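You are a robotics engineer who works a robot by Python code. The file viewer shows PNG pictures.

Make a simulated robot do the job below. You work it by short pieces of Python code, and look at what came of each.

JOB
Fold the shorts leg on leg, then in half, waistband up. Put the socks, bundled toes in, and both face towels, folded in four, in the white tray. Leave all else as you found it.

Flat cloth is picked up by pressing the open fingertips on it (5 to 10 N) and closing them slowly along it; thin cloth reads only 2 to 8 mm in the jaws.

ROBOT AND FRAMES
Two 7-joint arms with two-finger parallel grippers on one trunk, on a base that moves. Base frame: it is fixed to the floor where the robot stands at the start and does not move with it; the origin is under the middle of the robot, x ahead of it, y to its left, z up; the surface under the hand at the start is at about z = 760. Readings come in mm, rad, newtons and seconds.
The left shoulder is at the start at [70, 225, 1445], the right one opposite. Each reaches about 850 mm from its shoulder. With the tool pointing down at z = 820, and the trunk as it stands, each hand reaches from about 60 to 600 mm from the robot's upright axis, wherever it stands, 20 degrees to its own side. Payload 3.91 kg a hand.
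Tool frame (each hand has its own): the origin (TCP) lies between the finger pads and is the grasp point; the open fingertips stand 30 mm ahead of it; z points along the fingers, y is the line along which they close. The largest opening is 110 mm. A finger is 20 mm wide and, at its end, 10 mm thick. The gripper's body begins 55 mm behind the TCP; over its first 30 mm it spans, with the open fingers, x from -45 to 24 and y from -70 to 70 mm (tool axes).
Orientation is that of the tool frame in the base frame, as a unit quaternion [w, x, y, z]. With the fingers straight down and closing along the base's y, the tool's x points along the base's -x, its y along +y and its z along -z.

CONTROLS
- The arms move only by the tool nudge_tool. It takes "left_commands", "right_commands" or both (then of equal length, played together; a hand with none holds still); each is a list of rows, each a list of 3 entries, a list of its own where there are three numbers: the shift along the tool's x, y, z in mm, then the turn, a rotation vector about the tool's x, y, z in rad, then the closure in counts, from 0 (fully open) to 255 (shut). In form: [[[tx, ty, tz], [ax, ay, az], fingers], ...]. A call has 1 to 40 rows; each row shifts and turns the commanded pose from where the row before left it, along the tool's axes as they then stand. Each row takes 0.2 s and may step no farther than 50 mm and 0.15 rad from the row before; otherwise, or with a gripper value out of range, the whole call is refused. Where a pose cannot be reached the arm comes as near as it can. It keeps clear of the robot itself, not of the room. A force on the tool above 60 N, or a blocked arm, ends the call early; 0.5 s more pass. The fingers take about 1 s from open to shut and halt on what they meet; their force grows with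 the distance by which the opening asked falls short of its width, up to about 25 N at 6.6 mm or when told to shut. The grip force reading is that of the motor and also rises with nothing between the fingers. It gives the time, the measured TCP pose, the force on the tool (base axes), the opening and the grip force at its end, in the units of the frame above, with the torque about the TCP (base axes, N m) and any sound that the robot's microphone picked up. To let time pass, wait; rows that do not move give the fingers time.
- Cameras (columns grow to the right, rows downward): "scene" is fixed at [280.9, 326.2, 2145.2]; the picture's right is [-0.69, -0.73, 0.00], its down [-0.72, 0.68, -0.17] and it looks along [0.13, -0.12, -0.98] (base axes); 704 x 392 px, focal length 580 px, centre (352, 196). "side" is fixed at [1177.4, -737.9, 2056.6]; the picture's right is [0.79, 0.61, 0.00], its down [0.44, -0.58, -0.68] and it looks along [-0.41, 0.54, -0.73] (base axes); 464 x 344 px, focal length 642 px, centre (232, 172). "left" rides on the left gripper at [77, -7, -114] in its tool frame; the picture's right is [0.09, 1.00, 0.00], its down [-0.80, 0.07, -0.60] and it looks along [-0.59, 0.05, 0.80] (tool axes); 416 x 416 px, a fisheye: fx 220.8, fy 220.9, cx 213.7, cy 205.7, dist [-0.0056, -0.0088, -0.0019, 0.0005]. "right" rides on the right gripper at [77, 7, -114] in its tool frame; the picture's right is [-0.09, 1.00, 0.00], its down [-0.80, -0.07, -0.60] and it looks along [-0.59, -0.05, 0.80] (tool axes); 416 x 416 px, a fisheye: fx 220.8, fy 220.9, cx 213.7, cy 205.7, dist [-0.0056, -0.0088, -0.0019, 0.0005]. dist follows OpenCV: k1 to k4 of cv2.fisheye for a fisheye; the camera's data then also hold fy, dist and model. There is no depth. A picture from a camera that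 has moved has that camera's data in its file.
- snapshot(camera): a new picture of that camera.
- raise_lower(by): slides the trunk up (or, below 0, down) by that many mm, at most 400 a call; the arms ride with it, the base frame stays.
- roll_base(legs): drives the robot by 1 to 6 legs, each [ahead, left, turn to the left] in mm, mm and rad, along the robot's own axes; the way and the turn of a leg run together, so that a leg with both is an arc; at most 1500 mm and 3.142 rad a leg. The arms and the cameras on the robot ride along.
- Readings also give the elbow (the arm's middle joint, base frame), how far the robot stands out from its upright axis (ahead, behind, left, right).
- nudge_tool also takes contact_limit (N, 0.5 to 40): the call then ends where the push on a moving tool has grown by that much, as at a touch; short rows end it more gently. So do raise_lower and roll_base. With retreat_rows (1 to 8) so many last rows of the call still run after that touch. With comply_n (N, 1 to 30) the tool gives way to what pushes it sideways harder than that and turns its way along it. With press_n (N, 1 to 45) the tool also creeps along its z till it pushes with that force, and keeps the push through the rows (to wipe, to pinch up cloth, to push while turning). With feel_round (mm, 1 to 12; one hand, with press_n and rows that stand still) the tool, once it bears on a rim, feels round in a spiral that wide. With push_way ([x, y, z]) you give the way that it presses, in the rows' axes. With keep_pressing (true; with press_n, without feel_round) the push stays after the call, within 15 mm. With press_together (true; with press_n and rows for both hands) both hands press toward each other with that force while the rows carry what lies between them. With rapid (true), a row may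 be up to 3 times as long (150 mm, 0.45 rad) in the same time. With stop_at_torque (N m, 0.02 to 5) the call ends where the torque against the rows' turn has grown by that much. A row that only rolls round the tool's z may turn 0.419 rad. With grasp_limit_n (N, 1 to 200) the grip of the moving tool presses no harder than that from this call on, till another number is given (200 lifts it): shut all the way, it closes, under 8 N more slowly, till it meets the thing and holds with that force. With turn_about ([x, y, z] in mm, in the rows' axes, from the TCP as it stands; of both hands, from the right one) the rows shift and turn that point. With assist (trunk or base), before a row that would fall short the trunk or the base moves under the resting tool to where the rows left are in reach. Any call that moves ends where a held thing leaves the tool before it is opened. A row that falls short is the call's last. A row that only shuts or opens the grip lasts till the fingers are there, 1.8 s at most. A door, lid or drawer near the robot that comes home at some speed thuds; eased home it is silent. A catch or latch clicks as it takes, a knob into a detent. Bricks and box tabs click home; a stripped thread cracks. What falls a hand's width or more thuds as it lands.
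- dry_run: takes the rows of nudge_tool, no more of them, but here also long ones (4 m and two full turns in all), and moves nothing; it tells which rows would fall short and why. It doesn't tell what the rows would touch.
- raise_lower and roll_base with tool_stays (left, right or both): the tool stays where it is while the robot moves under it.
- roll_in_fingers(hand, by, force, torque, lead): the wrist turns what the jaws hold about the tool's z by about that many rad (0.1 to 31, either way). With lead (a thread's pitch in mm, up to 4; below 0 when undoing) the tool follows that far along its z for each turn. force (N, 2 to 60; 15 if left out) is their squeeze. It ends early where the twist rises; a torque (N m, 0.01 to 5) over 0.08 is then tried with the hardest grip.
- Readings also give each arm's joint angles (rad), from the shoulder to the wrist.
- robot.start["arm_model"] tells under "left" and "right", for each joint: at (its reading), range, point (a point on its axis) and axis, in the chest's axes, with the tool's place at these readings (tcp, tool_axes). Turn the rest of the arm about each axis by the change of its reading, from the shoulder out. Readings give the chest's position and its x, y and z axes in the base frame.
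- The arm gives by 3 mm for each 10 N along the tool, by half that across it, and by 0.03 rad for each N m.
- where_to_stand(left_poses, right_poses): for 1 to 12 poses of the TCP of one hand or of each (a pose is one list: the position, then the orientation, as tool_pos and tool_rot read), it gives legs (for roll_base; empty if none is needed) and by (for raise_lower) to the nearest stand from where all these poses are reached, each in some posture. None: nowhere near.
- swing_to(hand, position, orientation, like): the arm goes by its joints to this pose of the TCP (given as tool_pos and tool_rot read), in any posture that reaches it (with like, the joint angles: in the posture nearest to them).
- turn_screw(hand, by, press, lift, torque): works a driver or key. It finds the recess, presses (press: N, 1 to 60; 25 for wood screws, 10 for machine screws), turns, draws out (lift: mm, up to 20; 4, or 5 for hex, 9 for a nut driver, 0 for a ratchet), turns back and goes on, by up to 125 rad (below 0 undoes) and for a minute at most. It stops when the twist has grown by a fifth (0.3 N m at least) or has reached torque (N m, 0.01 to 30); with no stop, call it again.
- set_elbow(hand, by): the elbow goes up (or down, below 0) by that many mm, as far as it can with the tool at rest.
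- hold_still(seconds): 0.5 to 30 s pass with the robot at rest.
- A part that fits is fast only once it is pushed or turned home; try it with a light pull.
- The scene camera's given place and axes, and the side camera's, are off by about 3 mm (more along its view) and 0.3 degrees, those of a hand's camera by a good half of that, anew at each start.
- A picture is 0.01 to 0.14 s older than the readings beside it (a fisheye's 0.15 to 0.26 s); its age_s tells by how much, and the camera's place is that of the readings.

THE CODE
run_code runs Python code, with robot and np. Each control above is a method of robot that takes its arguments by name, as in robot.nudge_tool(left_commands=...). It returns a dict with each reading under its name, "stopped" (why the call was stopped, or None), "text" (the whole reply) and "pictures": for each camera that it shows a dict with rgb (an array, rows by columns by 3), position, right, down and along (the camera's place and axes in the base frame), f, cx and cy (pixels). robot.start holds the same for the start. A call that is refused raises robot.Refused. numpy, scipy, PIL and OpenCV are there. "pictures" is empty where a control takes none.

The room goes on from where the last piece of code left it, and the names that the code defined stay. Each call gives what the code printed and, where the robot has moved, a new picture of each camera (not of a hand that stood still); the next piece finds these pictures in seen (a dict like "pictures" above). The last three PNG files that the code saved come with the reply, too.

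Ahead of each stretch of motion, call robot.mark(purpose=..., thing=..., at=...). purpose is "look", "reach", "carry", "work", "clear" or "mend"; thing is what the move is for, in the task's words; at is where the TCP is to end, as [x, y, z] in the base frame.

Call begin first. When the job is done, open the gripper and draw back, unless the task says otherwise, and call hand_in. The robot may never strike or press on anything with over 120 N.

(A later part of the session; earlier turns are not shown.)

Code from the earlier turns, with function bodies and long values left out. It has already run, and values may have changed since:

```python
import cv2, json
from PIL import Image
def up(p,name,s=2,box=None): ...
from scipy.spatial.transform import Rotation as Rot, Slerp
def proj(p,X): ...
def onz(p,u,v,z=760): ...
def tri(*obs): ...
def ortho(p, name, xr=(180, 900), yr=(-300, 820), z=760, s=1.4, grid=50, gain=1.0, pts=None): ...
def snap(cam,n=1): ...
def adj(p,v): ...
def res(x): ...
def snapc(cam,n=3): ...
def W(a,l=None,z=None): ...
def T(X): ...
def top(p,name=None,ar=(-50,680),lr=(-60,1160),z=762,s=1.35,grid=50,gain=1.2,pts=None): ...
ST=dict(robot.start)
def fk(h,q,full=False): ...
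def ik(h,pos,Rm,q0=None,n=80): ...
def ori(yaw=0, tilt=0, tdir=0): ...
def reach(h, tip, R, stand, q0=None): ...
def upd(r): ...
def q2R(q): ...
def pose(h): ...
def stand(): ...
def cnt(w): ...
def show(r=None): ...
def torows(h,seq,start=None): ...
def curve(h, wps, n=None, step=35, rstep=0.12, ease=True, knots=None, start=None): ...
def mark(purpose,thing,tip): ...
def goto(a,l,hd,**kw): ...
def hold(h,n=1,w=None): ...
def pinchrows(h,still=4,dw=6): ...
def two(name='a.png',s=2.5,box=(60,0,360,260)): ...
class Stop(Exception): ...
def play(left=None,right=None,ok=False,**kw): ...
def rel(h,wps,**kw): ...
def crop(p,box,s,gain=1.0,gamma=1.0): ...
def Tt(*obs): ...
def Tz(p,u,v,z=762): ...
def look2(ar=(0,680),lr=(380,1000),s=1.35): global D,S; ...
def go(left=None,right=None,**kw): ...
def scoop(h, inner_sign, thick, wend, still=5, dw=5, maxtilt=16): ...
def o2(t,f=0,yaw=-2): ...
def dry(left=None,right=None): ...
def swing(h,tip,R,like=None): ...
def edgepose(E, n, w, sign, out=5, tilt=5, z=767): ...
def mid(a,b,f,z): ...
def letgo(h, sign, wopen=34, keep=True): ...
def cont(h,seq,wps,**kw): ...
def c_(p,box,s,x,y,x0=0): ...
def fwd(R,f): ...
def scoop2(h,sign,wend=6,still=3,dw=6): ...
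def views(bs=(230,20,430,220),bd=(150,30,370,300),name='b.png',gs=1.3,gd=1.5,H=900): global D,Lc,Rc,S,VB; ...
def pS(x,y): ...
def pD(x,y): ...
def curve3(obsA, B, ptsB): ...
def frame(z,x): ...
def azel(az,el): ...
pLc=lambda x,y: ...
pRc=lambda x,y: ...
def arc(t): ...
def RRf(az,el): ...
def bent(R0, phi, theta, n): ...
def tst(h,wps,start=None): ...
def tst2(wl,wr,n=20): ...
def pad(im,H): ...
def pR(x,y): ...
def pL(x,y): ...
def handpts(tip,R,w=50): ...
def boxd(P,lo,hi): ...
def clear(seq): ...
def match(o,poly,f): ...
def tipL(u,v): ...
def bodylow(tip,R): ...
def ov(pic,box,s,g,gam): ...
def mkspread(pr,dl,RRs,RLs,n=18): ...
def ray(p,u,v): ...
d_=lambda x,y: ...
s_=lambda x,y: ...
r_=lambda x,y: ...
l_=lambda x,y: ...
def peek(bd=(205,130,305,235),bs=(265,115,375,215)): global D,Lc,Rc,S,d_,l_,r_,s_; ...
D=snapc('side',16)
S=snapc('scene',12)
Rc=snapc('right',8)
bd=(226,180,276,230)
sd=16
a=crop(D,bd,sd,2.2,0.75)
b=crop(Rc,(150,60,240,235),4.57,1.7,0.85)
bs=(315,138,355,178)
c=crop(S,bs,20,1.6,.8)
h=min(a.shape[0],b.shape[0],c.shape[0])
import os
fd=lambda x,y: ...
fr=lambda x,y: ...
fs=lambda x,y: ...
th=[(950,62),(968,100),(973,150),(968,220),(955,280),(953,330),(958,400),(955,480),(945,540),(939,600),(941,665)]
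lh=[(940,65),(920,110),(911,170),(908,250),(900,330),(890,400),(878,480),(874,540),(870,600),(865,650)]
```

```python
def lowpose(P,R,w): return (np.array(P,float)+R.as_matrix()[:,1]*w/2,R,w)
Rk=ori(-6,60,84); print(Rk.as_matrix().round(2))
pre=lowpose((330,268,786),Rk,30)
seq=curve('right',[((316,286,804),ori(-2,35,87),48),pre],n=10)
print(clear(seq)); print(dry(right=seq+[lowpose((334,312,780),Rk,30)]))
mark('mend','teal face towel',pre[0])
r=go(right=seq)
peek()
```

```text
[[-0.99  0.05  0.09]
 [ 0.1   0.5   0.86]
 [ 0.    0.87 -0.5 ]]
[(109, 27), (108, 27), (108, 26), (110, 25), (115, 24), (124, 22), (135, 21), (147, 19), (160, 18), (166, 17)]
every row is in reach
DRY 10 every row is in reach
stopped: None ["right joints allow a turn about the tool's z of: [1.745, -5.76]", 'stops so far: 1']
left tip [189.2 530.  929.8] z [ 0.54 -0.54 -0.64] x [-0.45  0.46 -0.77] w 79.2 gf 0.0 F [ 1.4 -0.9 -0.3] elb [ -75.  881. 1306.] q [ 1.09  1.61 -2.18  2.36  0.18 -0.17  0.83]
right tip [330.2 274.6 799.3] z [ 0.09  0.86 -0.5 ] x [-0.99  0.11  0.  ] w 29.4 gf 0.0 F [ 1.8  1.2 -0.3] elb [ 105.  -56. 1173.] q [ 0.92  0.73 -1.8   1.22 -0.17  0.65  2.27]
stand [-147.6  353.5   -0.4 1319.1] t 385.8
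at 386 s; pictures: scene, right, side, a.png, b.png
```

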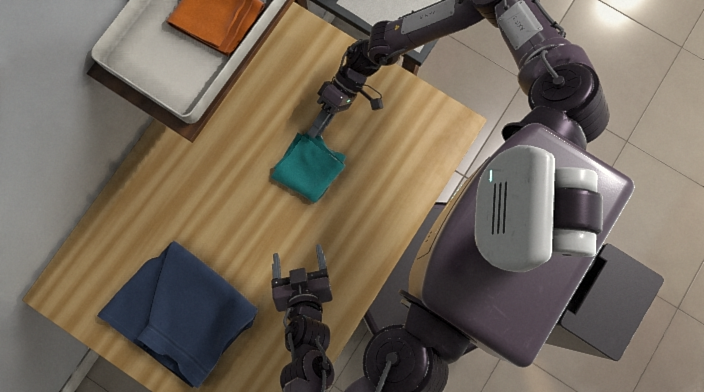

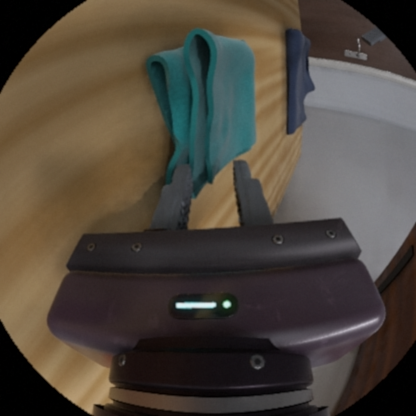

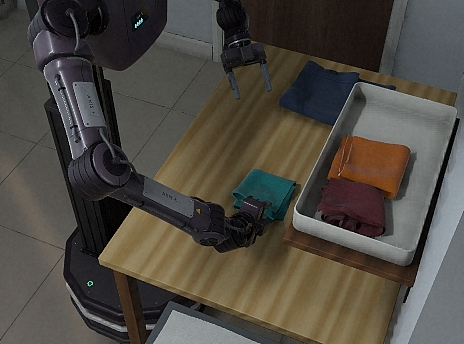

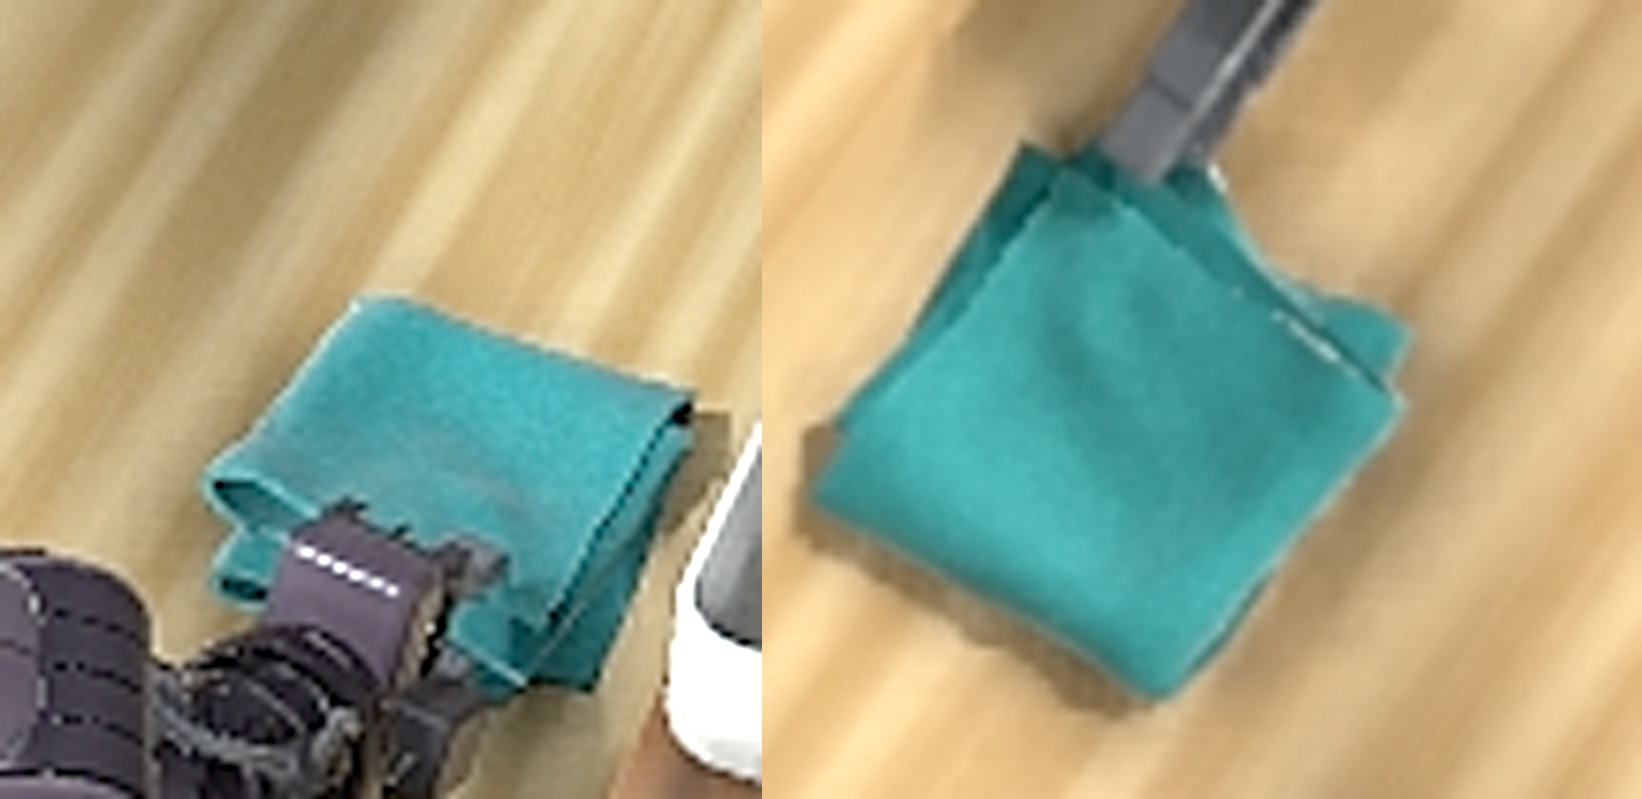

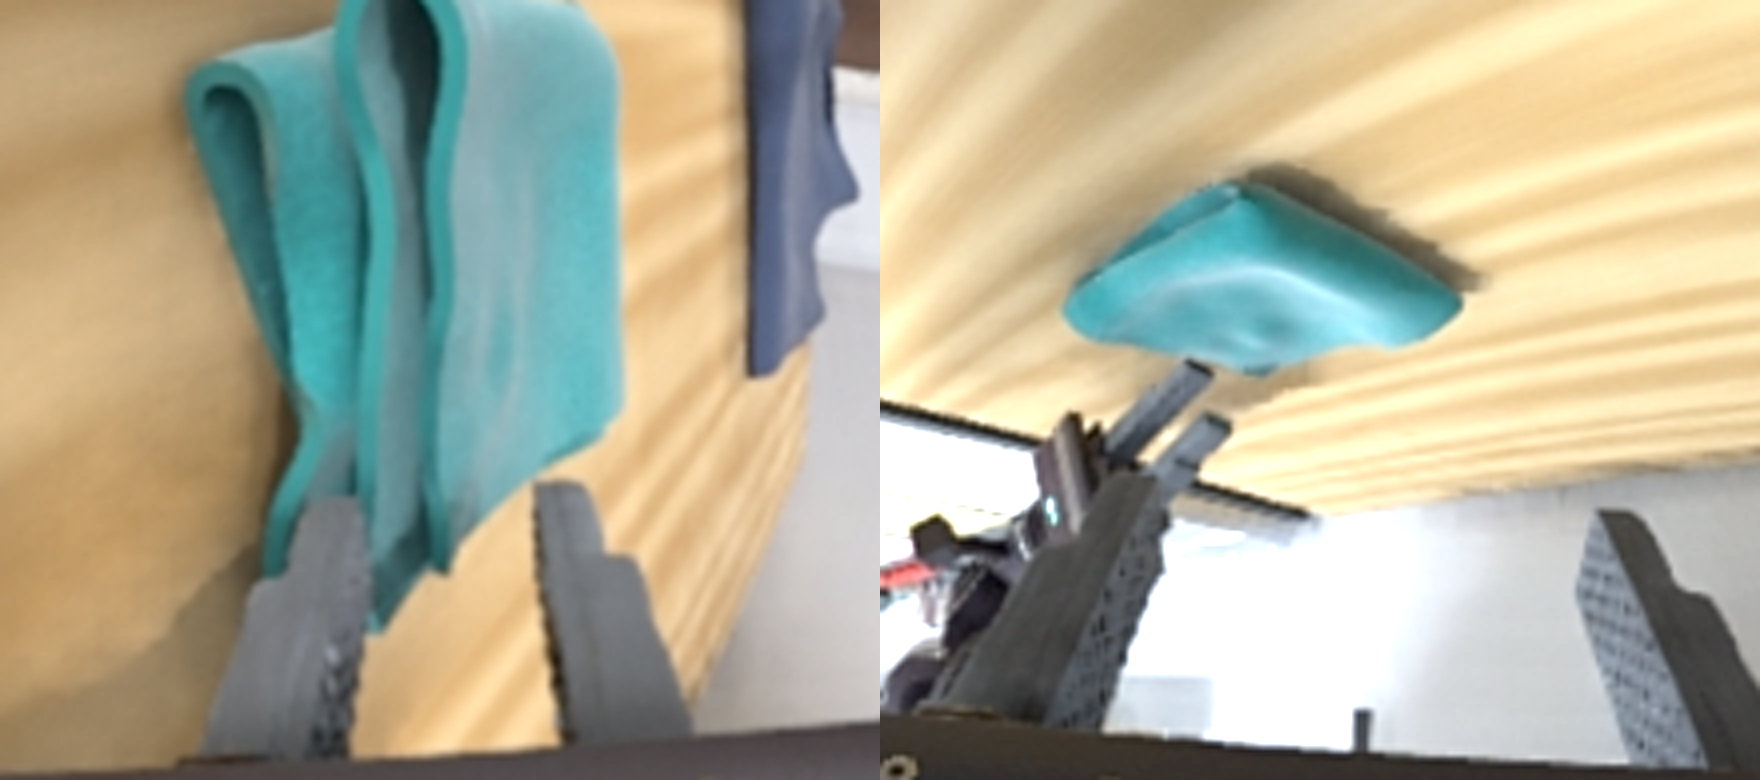

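```python
th2=[(455,60),(448,130),(441,200),(443,280),(437,350),(431,420),(430,490),(437,540),(440,570)]
lh2=[(348,40),(355,110),(375,170),(380,230),(372,300),(368,380),(366,470),(370,540)]
def onl(o,lf):
    best=None
    for z in np.arange(760,815,.25):
        X=Tz(*o,z); e=abs(X[1]-lf(X[0]))
        if best is None or e<best[0]: best=(e,X)
    return best[1]
lt=lambda a:np.interp(a,[226,241,253,276,292,310,325,341,358],[297,299,298.6,296.7,297,295.5,292.5,290.5,289])
ll=lambda a:np.interp(a,[230,240,260,286,302,319,347,356],[296,292.5,288.7,284,282.6,279,274.6,272])
print('top',[tuple(map(float,onl(r_(*q),lt))) for q in th2])
print('low',[tuple(map(float,onl(r_(*q),ll))) for q in lh2])
print('c4',Tt(r_(443,572),s_(1066,168)),Tt(r_(443,572),d_(537,632)))
print([match(s_(*q),th2,r_) for q in[(1100,188),(1140,215),(1200,262),(1240,292),(1300,335)]])
p,R=pose('right');M=R.as_matrix();w=ST['right_width']
for nm,P in[('pad edge',p-M[:,1]*w/2+10*M[:,0]),('low edge',p-M[:,1]*(w/2+10)+10*M[:,0]),('upper pad',p+M[:,1]*w/2+10*M[:,0])]:
    u=proj(Rc,W(P)); print(nm,P.round(1),((u-[100,40])*4).round())
```

```text
top [(247.5, 298.9, 800.2), (260.0, 298.1, 797.2), (272.7, 297.0, 794.2), (288.2, 296.9, 792.0), (302.5, 296.2, 788.5), (317.1, 294.0, 785.8), (332.5, 291.7, 784.0), (344.0, 290.1, 784.5), (351.6, 289.5, 784.2)]
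low [(240.9, 292.2, 784.5), (253.6, 290.1, 784.8), (264.5, 288.0, 788.0), (275.1, 286.1, 788.0), (287.6, 284.0, 785.0), (303.2, 282.5, 781.5), (321.0, 278.8, 779.2), (336.0, 276.3, 778.2)]
c4 (array([351.4, 288.4, 785.7]), [0.3, 0.3]) (array([350.6, 285.6, 785.4]), [2.1, 2.1])
[(array([339.4, 288. , 786.3]), 0.0), (array([324.3, 288.6, 787.5]), 0.0), (array([300.3, 291.6, 791.6]), 0.0), (array([284.6, 293.3, 794.6]), 0.0), (array([261.5, 295.3, 798.4]), 0.1)]
pad edge [319.4 268.4 786.6] [366. 496.]
low edge [318.9 263.4 778. ] [311. 502.]
upper pad [321.2 283.  812.1] [529. 483.]
at 386 s; pictures: none, as the robot has not moved
```

```python
seq=curve('right',[lowpose((331,281,786),Rk,30),lowpose((332,286,778),Rk,30)],n=5)
print(clear(seq))
mark('mend','teal face towel',seq[-1][0])
r=go(right=seq)
peek()
```

```text
[(166, 17), (166, 17), (166, 17), (169, 13), (172, 9)]
DRY 5 every row is in reach
stopped: None ["right joints allow a turn about the tool's z of: [1.745, -5.934]", 'stops so far: 1']
left tip [189.1 530.  929.8] z [ 0.54 -0.54 -0.64] x [-0.45  0.46 -0.77] w 79.2 gf 0.1 F [ 1.5 -0.8 -0.3] elb [ -75.  881. 1306.] q [ 1.09  1.61 -2.18  2.36  0.18 -0.17  0.83]
right tip [333.3 293.7 790.7] z [ 0.09  0.86 -0.5 ] x [-1.   0.1 -0. ] w 29.2 gf 0.1 F [2.4 0.4 0.1] elb [ 114.  -40. 1166.] q [ 0.92  0.67 -1.83  1.17 -0.13  0.65  2.3 ]
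stand [-147.6  353.5   -0.4 1319.1] t 387.1
at 387 s; pictures: scene, right, side, a.png, b.png
```

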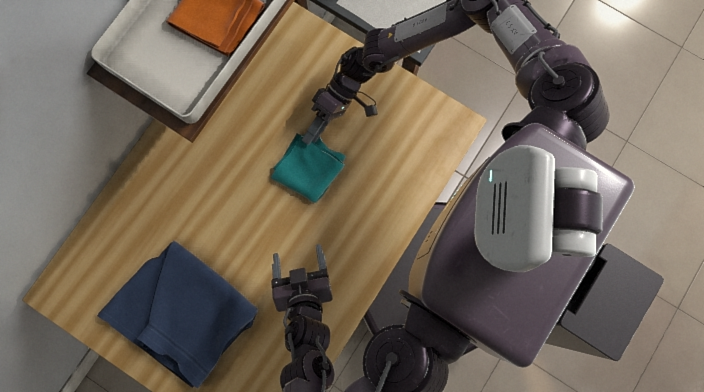

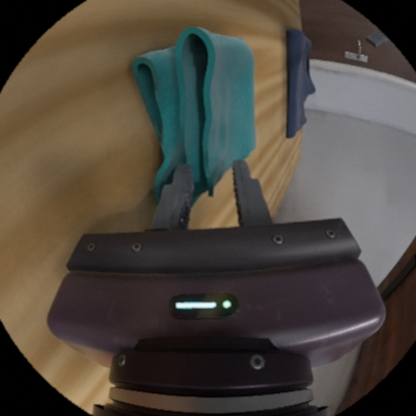

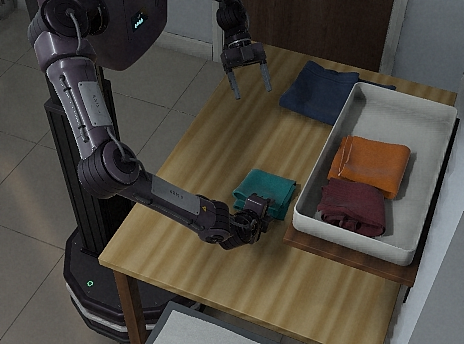

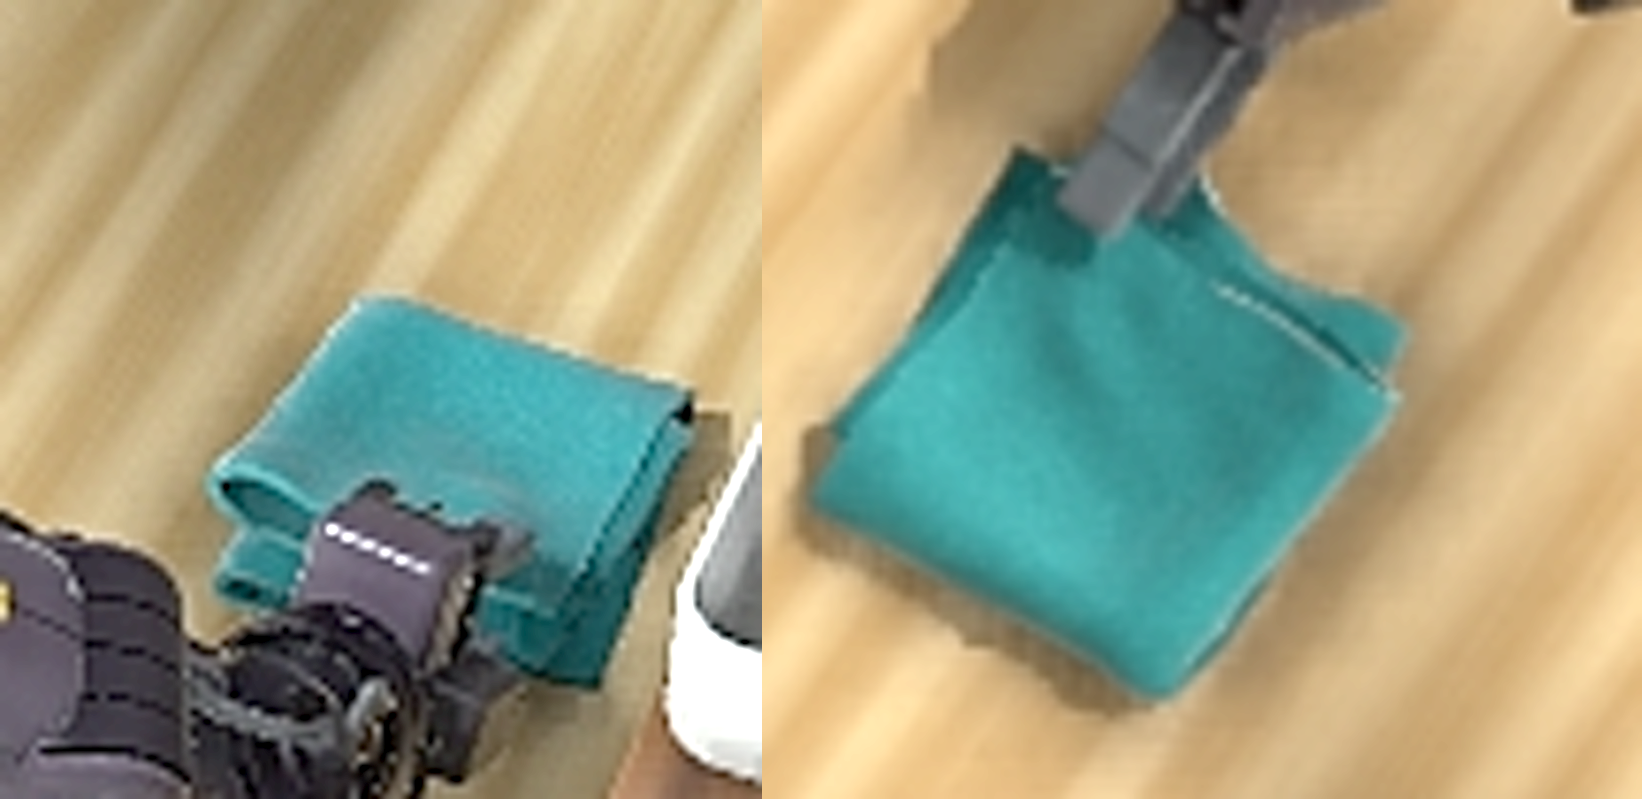

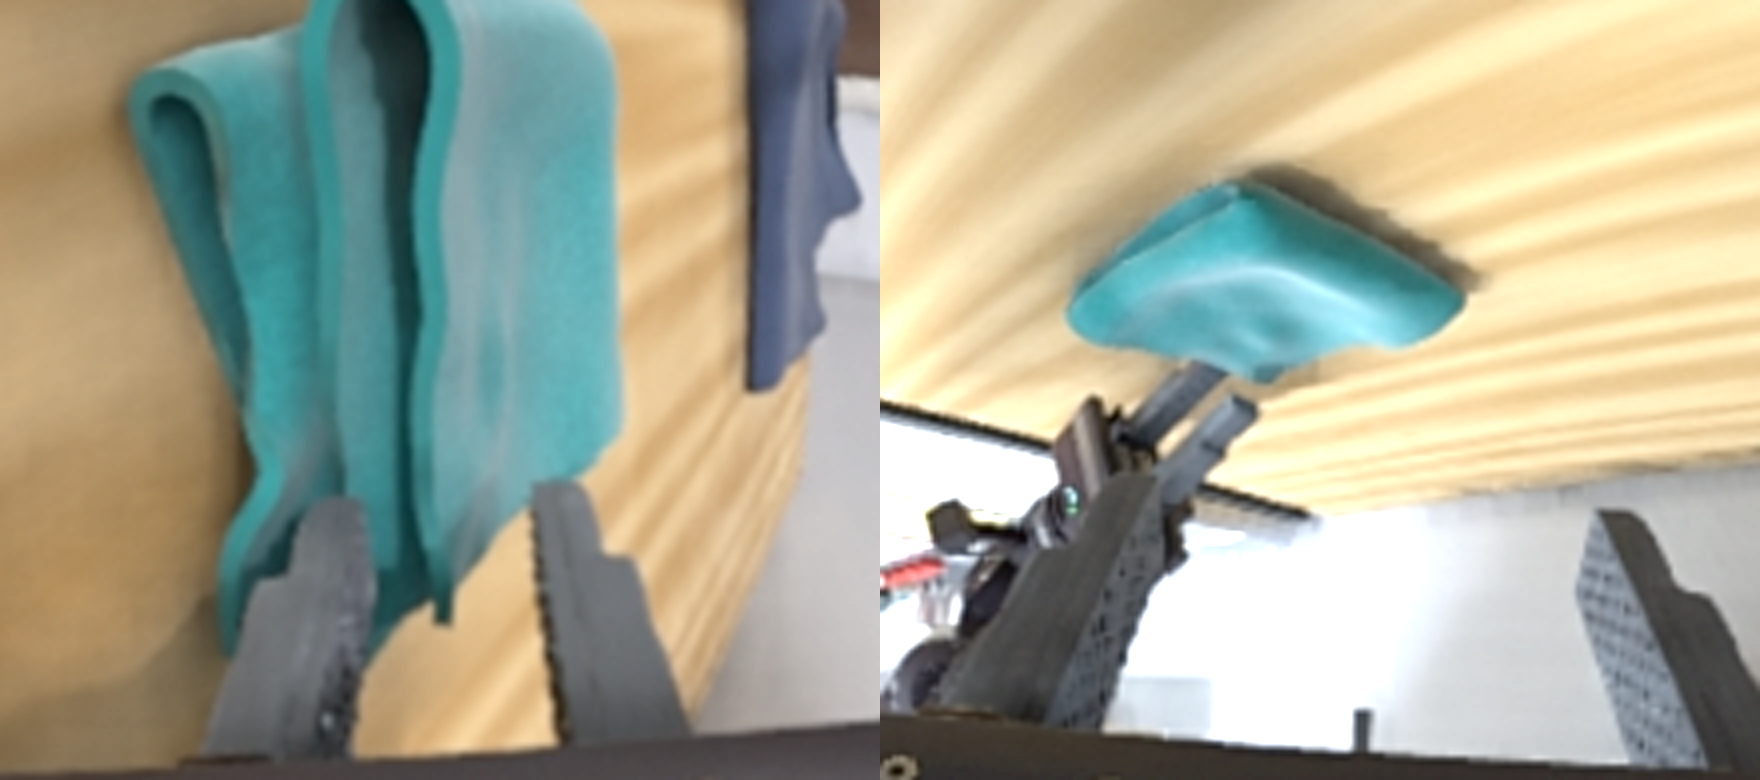

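```python
seq=curve('right',[lowpose((334,299,778.5),Rk,30),lowpose((337,312,780),Rk,24)],n=6)
print(clear(seq))
mark('mend','teal face towel',seq[-1][0])
r=go(right=seq)
peek()
```

```text
[(172, 9), (171, 9), (171, 9), (170, 10), (170, 11), (170, 11)]
DRY 6 every row is in reach
stopped: None ["right joints allow a turn about the tool's z of: [1.92, -5.934]", 'stops so far: 1']
left tip [189.2 530.1 929.8] z [ 0.54 -0.54 -0.64] x [-0.45  0.46 -0.77] w 79.2 gf 0.0 F [ 1.4 -0.9 -0.3] elb [ -75.  881. 1306.] q [ 1.09  1.61 -2.18  2.36  0.18 -0.17  0.83]
right tip [337.2 317.5 790.5] z [ 0.1   0.86 -0.5 ] x [-0.99  0.11 -0.01] w 24.4 gf 0.0 F [ 2.6  0.6 -0.4] elb [ 120.  -30. 1161.] q [ 0.92  0.63 -1.81  1.18 -0.14  0.59  2.31]
stand [-147.6  353.5   -0.4 1319.1] t 388.6
at 389 s; pictures: scene, right, side, a.png, b.png
```

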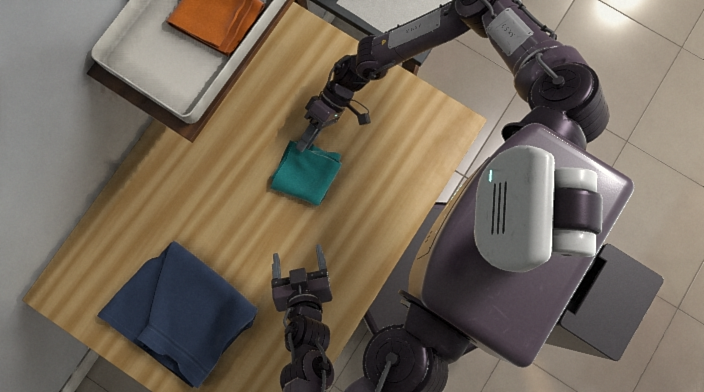

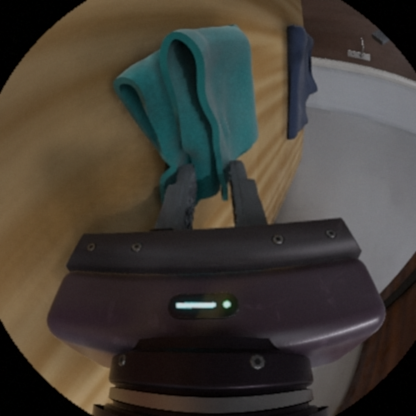

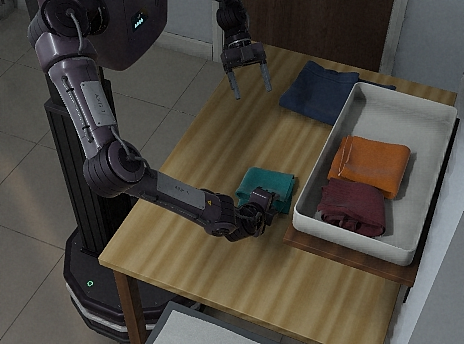

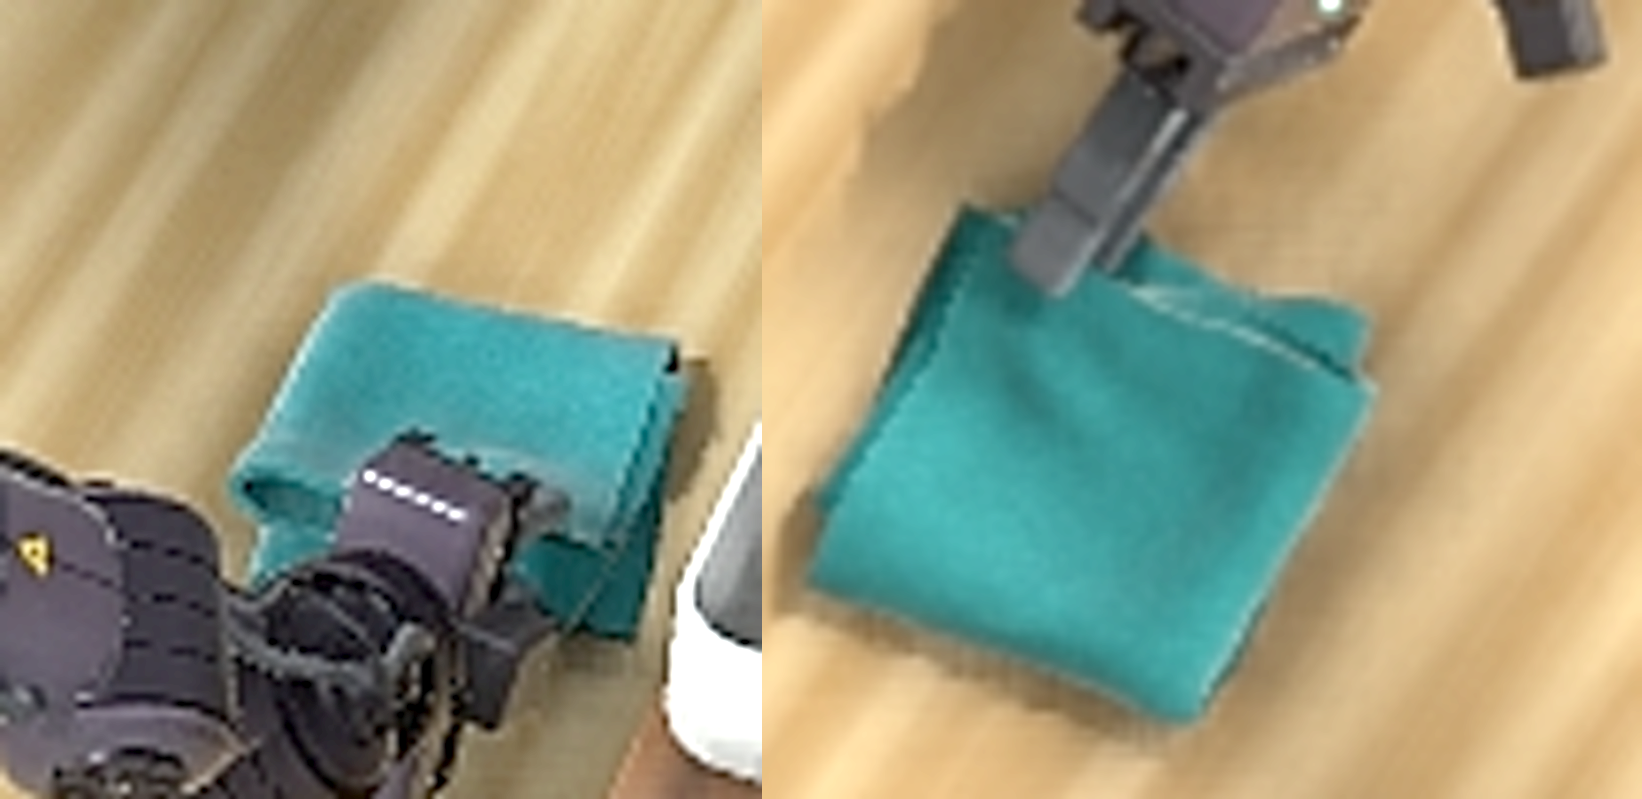

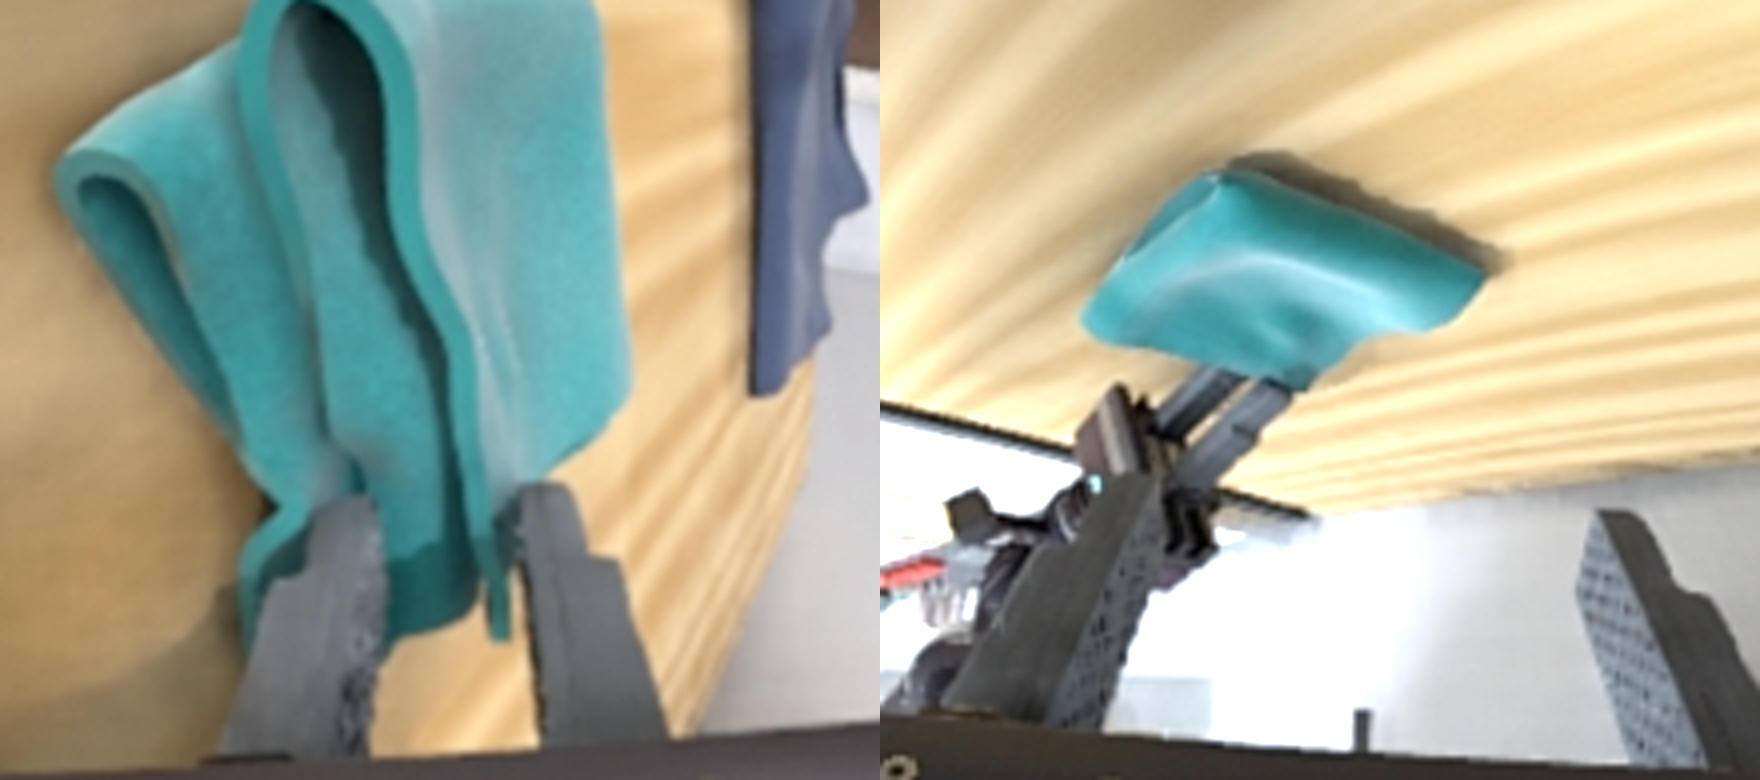

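```python
th2=[(400,90),(405,180),(420,260),(450,320),(465,400),(470,470),(485,540),(495,590),(500,638)]
print('c4',Tt(r_(502,640),s_(968,206)),Tt(r_(502,640),d_(607,547)))
print([match(s_(*q),th2,r_) for q in[(1000,218),(1100,275),(1150,296),(1220,322),(1300,345)]])
p,R=pose('right');M=R.as_matrix()
for X in [Tt(r_(502,640),s_(968,206))[0]]+[match(s_(*q),th2,r_)[0] for q in[(1000,218),(1100,275)]]: print(((X-p)@M).round(1))
```

```text
c4 (array([364.6, 318.1, 797.5]), [3.0, 3.0]) (array([362.2, 319. , 796.5]), [0.7, 0.7])
[(array([356.4, 314.5, 799.8]), 0.0), (array([321.6, 312.7, 799.9]), 0.0), (array([304.9, 310.4, 802.2]), 0.1), (array([283. , 305.7, 802.5]), 0.0), (array([258.5, 299.3, 806.6]), 0.1)]
[-27.2   7.7  -0.4]
[-19.5   7.5  -5.5]
[ 14.9   4.9 -10.4]
at 389 s; pictures: none, as the robot has not moved
```

```python
Rk2=ori(4,66,94)
seq=curve('right',[((339,320,799),ori(0,63,90),22),((342,337,800),Rk2,20)],n=6)
print(clear(seq))
mark('mend','teal face towel',seq[-1][0])
r=go(right=seq+[(seq[-1][0],Rk2,0)]*3)
peek()
```

```text
[(168, 14), (165, 17), (160, 19), (157, 18), (154, 16), (153, 15)]
DRY 9 every row is in reach
stopped: None ["right joints allow a turn about the tool's z of: [1.745, -6.109]", 'stops so far: 1']
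left tip [189.1 530.2 929.8] z [ 0.54 -0.54 -0.64] x [-0.45  0.46 -0.77] w 79.2 gf 0.0 F [ 1.4 -0.9 -0.3] elb [ -75.  881. 1306.] q [ 1.09  1.61 -2.18  2.36  0.18 -0.17  0.83]
right tip [341.7 337.5 800.4] z [-0.07  0.91 -0.41] x [-1.   -0.07  0.  ] w 3.2 gf 24.4 F [2.9 1.4 0.3] elb [ 141.   11. 1154.] q [ 0.95  0.47 -1.85  0.93 -0.18  0.89  2.25]
stand [-147.6  353.5   -0.4 1319.1] t 392.3
at 392 s; pictures: scene, right, side, a.png, b.png
```

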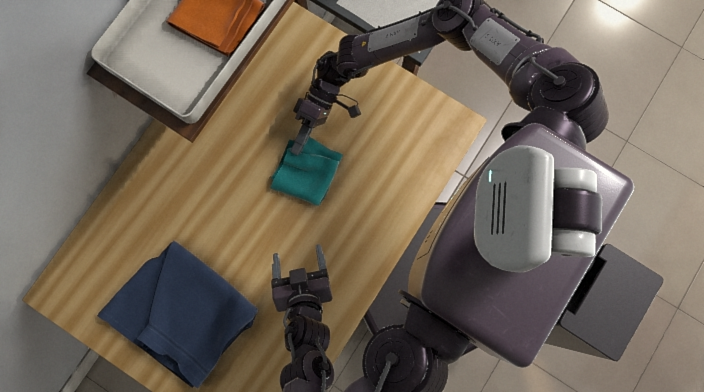

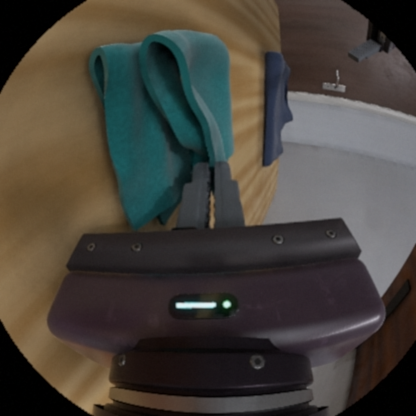

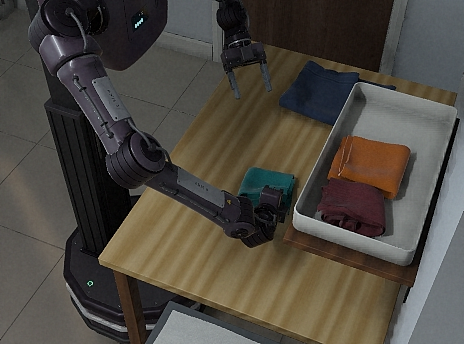

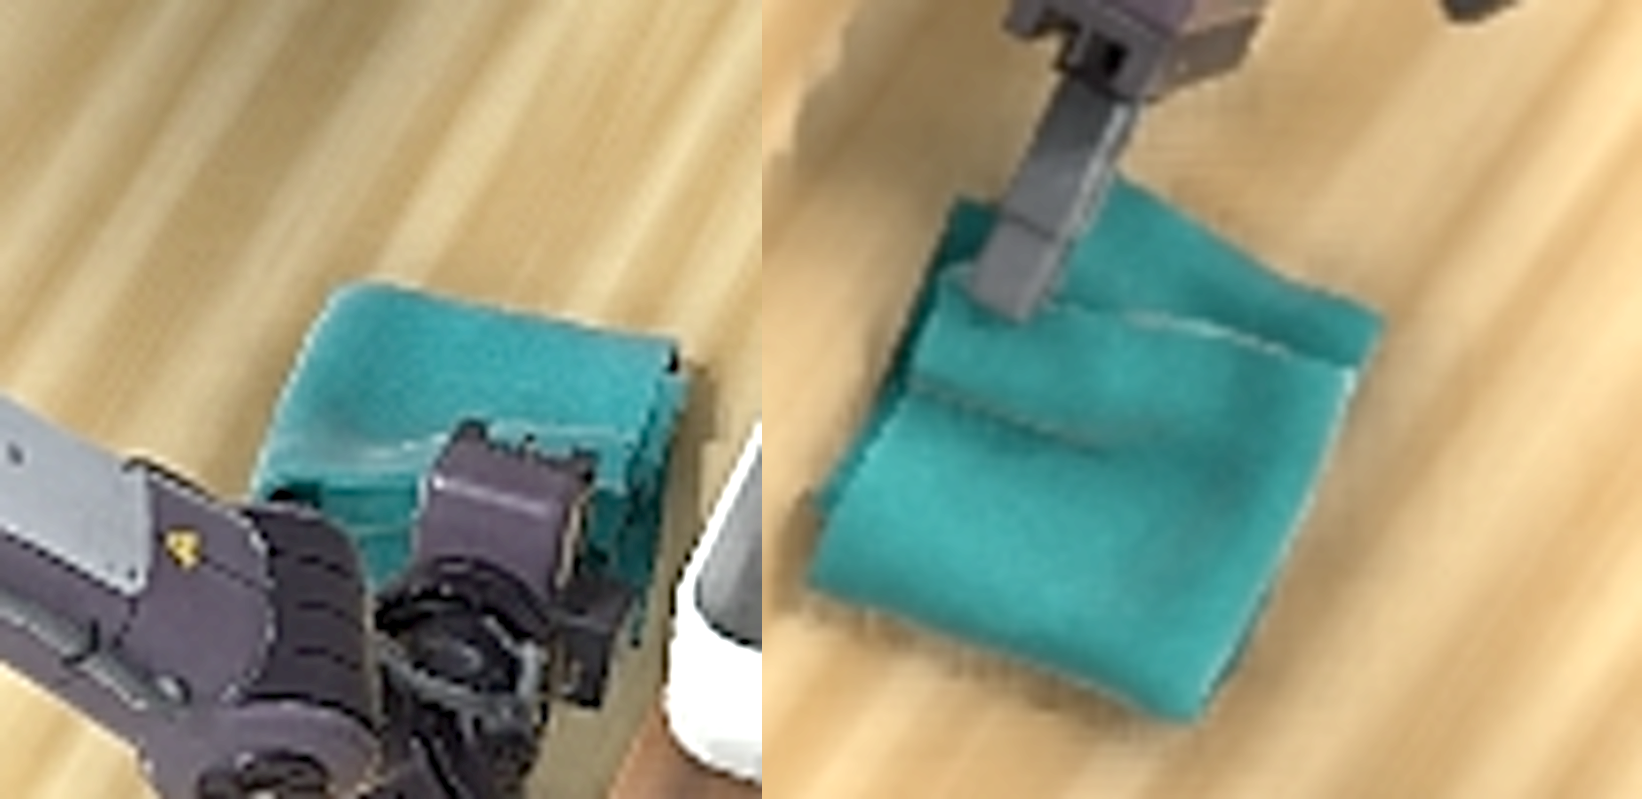

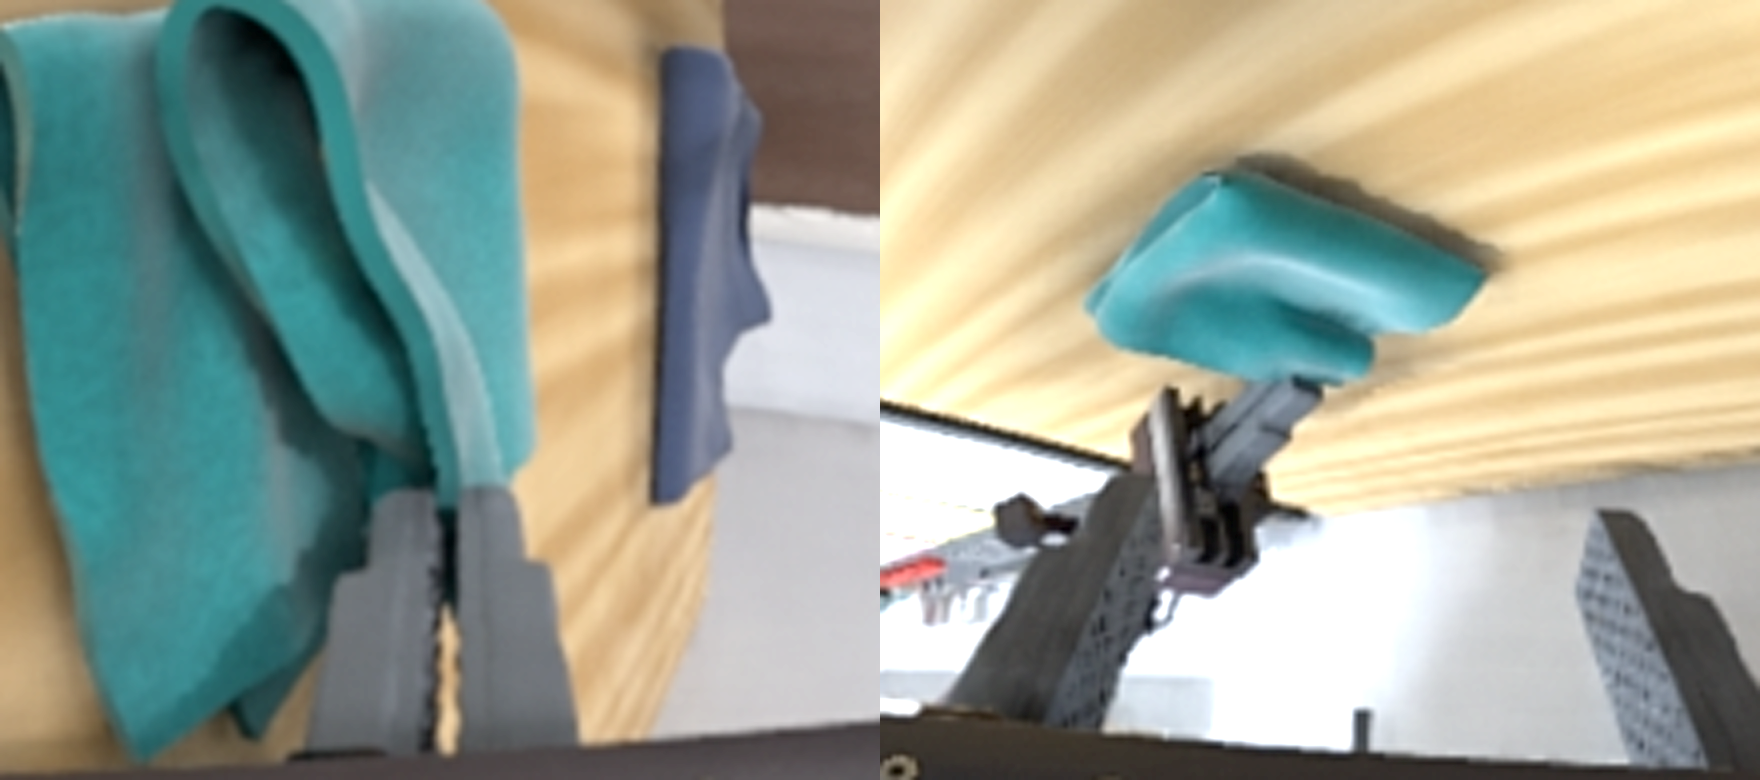

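```python
Rc=snapc('right',10); S=snapc('scene',12)
b1=(190,140,235,190); a=crop(Rc,b1,16,1.8,0.8); b2=(282,135,318,171); c=crop(S,b2,22.2,1.6,.8)
p,R=pose('right');M=R.as_matrix()
for dz in (0,5,10,15,20):
    for dx,col in((10,(255,0,0)),(-10,(255,255,0))):
        u=(proj(Rc,W(p-dz*M[:,2]+dx*M[:,0]))-b1[:2])*16; cv2.circle(a,(int(u[0])+40*(dx<0)-20,int(u[1])),3,col,-1)
        u=(proj(S,W(p-dz*M[:,2]+dx*M[:,0]*1.4))-b2[:2])*22.2; cv2.circle(c,(int(u[0]),int(u[1])),3,col,-1)
h=min(a.shape[0],c.shape[0]); Image.fromarray(np.hstack([a[:h],c[:h]])).save('a.png')
```

```text
at 392 s; pictures: a.png
```

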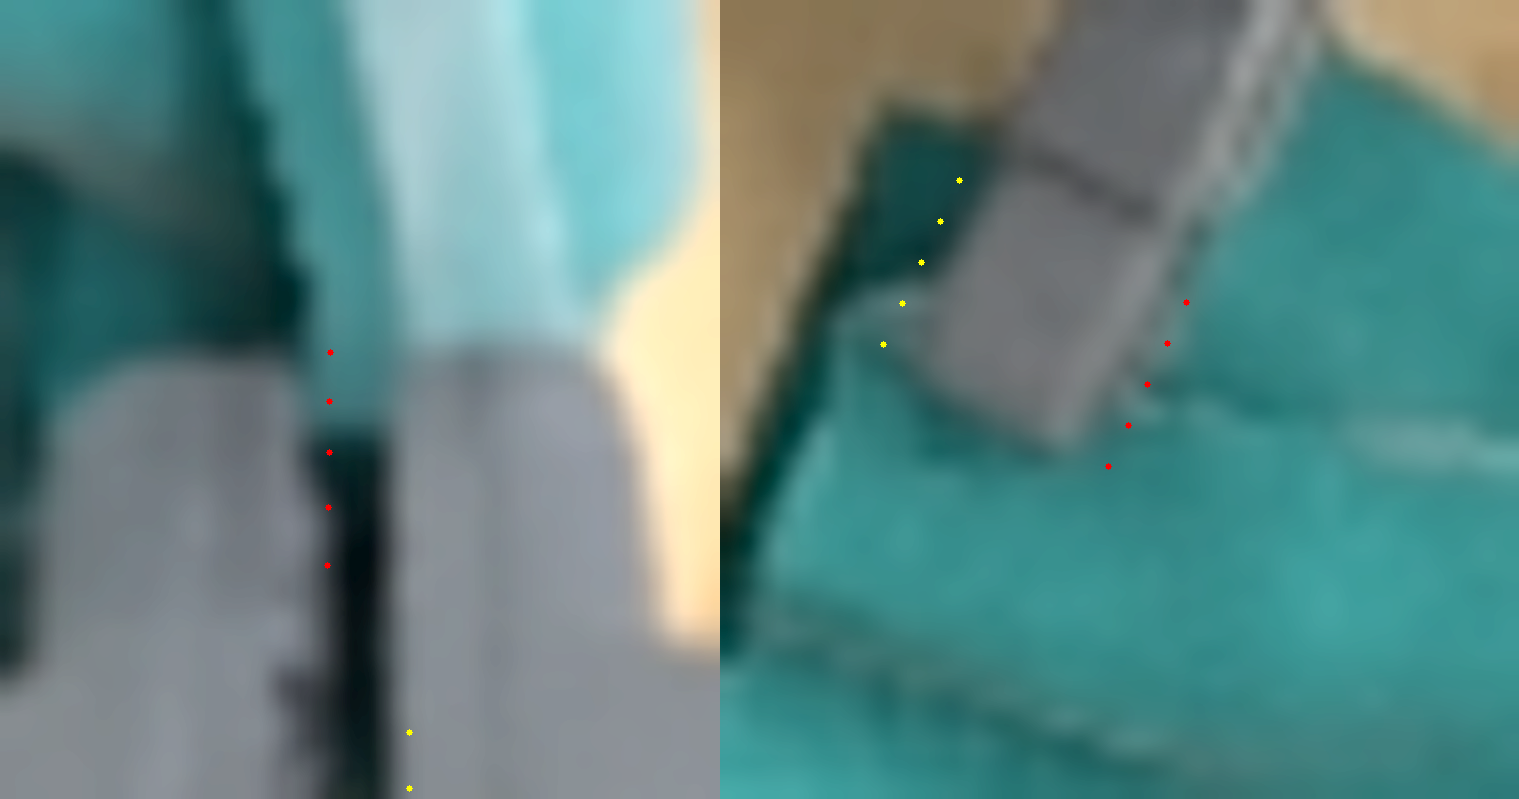

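```python
Rp=frame((.4,.62,-.67),(.62,-.73,-.31)); p,R=pose('right')
sl=Slerp([0,1],Rot.concatenate([R,Rp])); print(np.degrees((R.inv()*Rp).magnitude()),(R.inv()*Rp).as_rotvec())
Rs=curve('right',[((342,336,850),sl(.08),0),((345,315,960),sl(.42),0),((352,288,1060),sl(.76),0),((358,272,1132),Rp,0)],n=27)
Ls=hold('left',11)+curve('left',[((322,445,932),frame(azel(-92,-15),(0,0,-1)),60)],n=16)
print(clear(Rs)); print(clear(Ls)[-1])
mark('mend','teal face towel',(358,272,1132))
r=go(Ls,Rs)
robot.hold_still(seconds=0.8)
peek(bd=(190,70,330,240),bs=(235,85,395,245))
```

```text
136.99703583604088 [ 0.7489  0.2277 -2.2593]
[(140, 33), (124, 51), (103, 69), (84, 85), (67, 101), (55, 117), (52, 131), (56, 143), (61, 155), (61, 167), (44, 180), (34, 194), (36, 208), (39, 221), (43, 235), (47, 249), (53, 261), (56, 273), (57, 284), (58, 296), (63, 307), (71, 317), (81, 328), (88, 337), (87, 346), (86, 354), (86, 362)]
(99, 112)
DRY 27 every row is in reach
stopped: None ["left joints allow a turn about the tool's z of: [4.363, -2.967]", "right joints allow a turn about the tool's z of: [2.443, -3.665]", 'stops so far: 1']
left tip [322.7 445.7 931. ] z [-0.03 -0.96 -0.26] x [ 0.01  0.26 -0.97] w 61.2 gf 0.1 F [-1.8 -0.4  1.6] elb [ 103.  807. 1233.] q [ 1.16  0.91 -1.96  1.44  0.04  0.92  0.89]
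right tip [ 357.7  270.7 1131.2] z [ 0.4   0.63 -0.67] x [ 0.61 -0.73 -0.31] w 2.6 gf 24.5 F [ 2.9  0.7 -2.3] elb [  54. -130. 1386.] q [ 2.11  1.1  -2.16  2.17 -0.51  0.09  0.53]
stand [-147.6  353.5   -0.4 1318.6] t 398.9
at 402 s; pictures: scene, right, left, side, a.png, b.png
```

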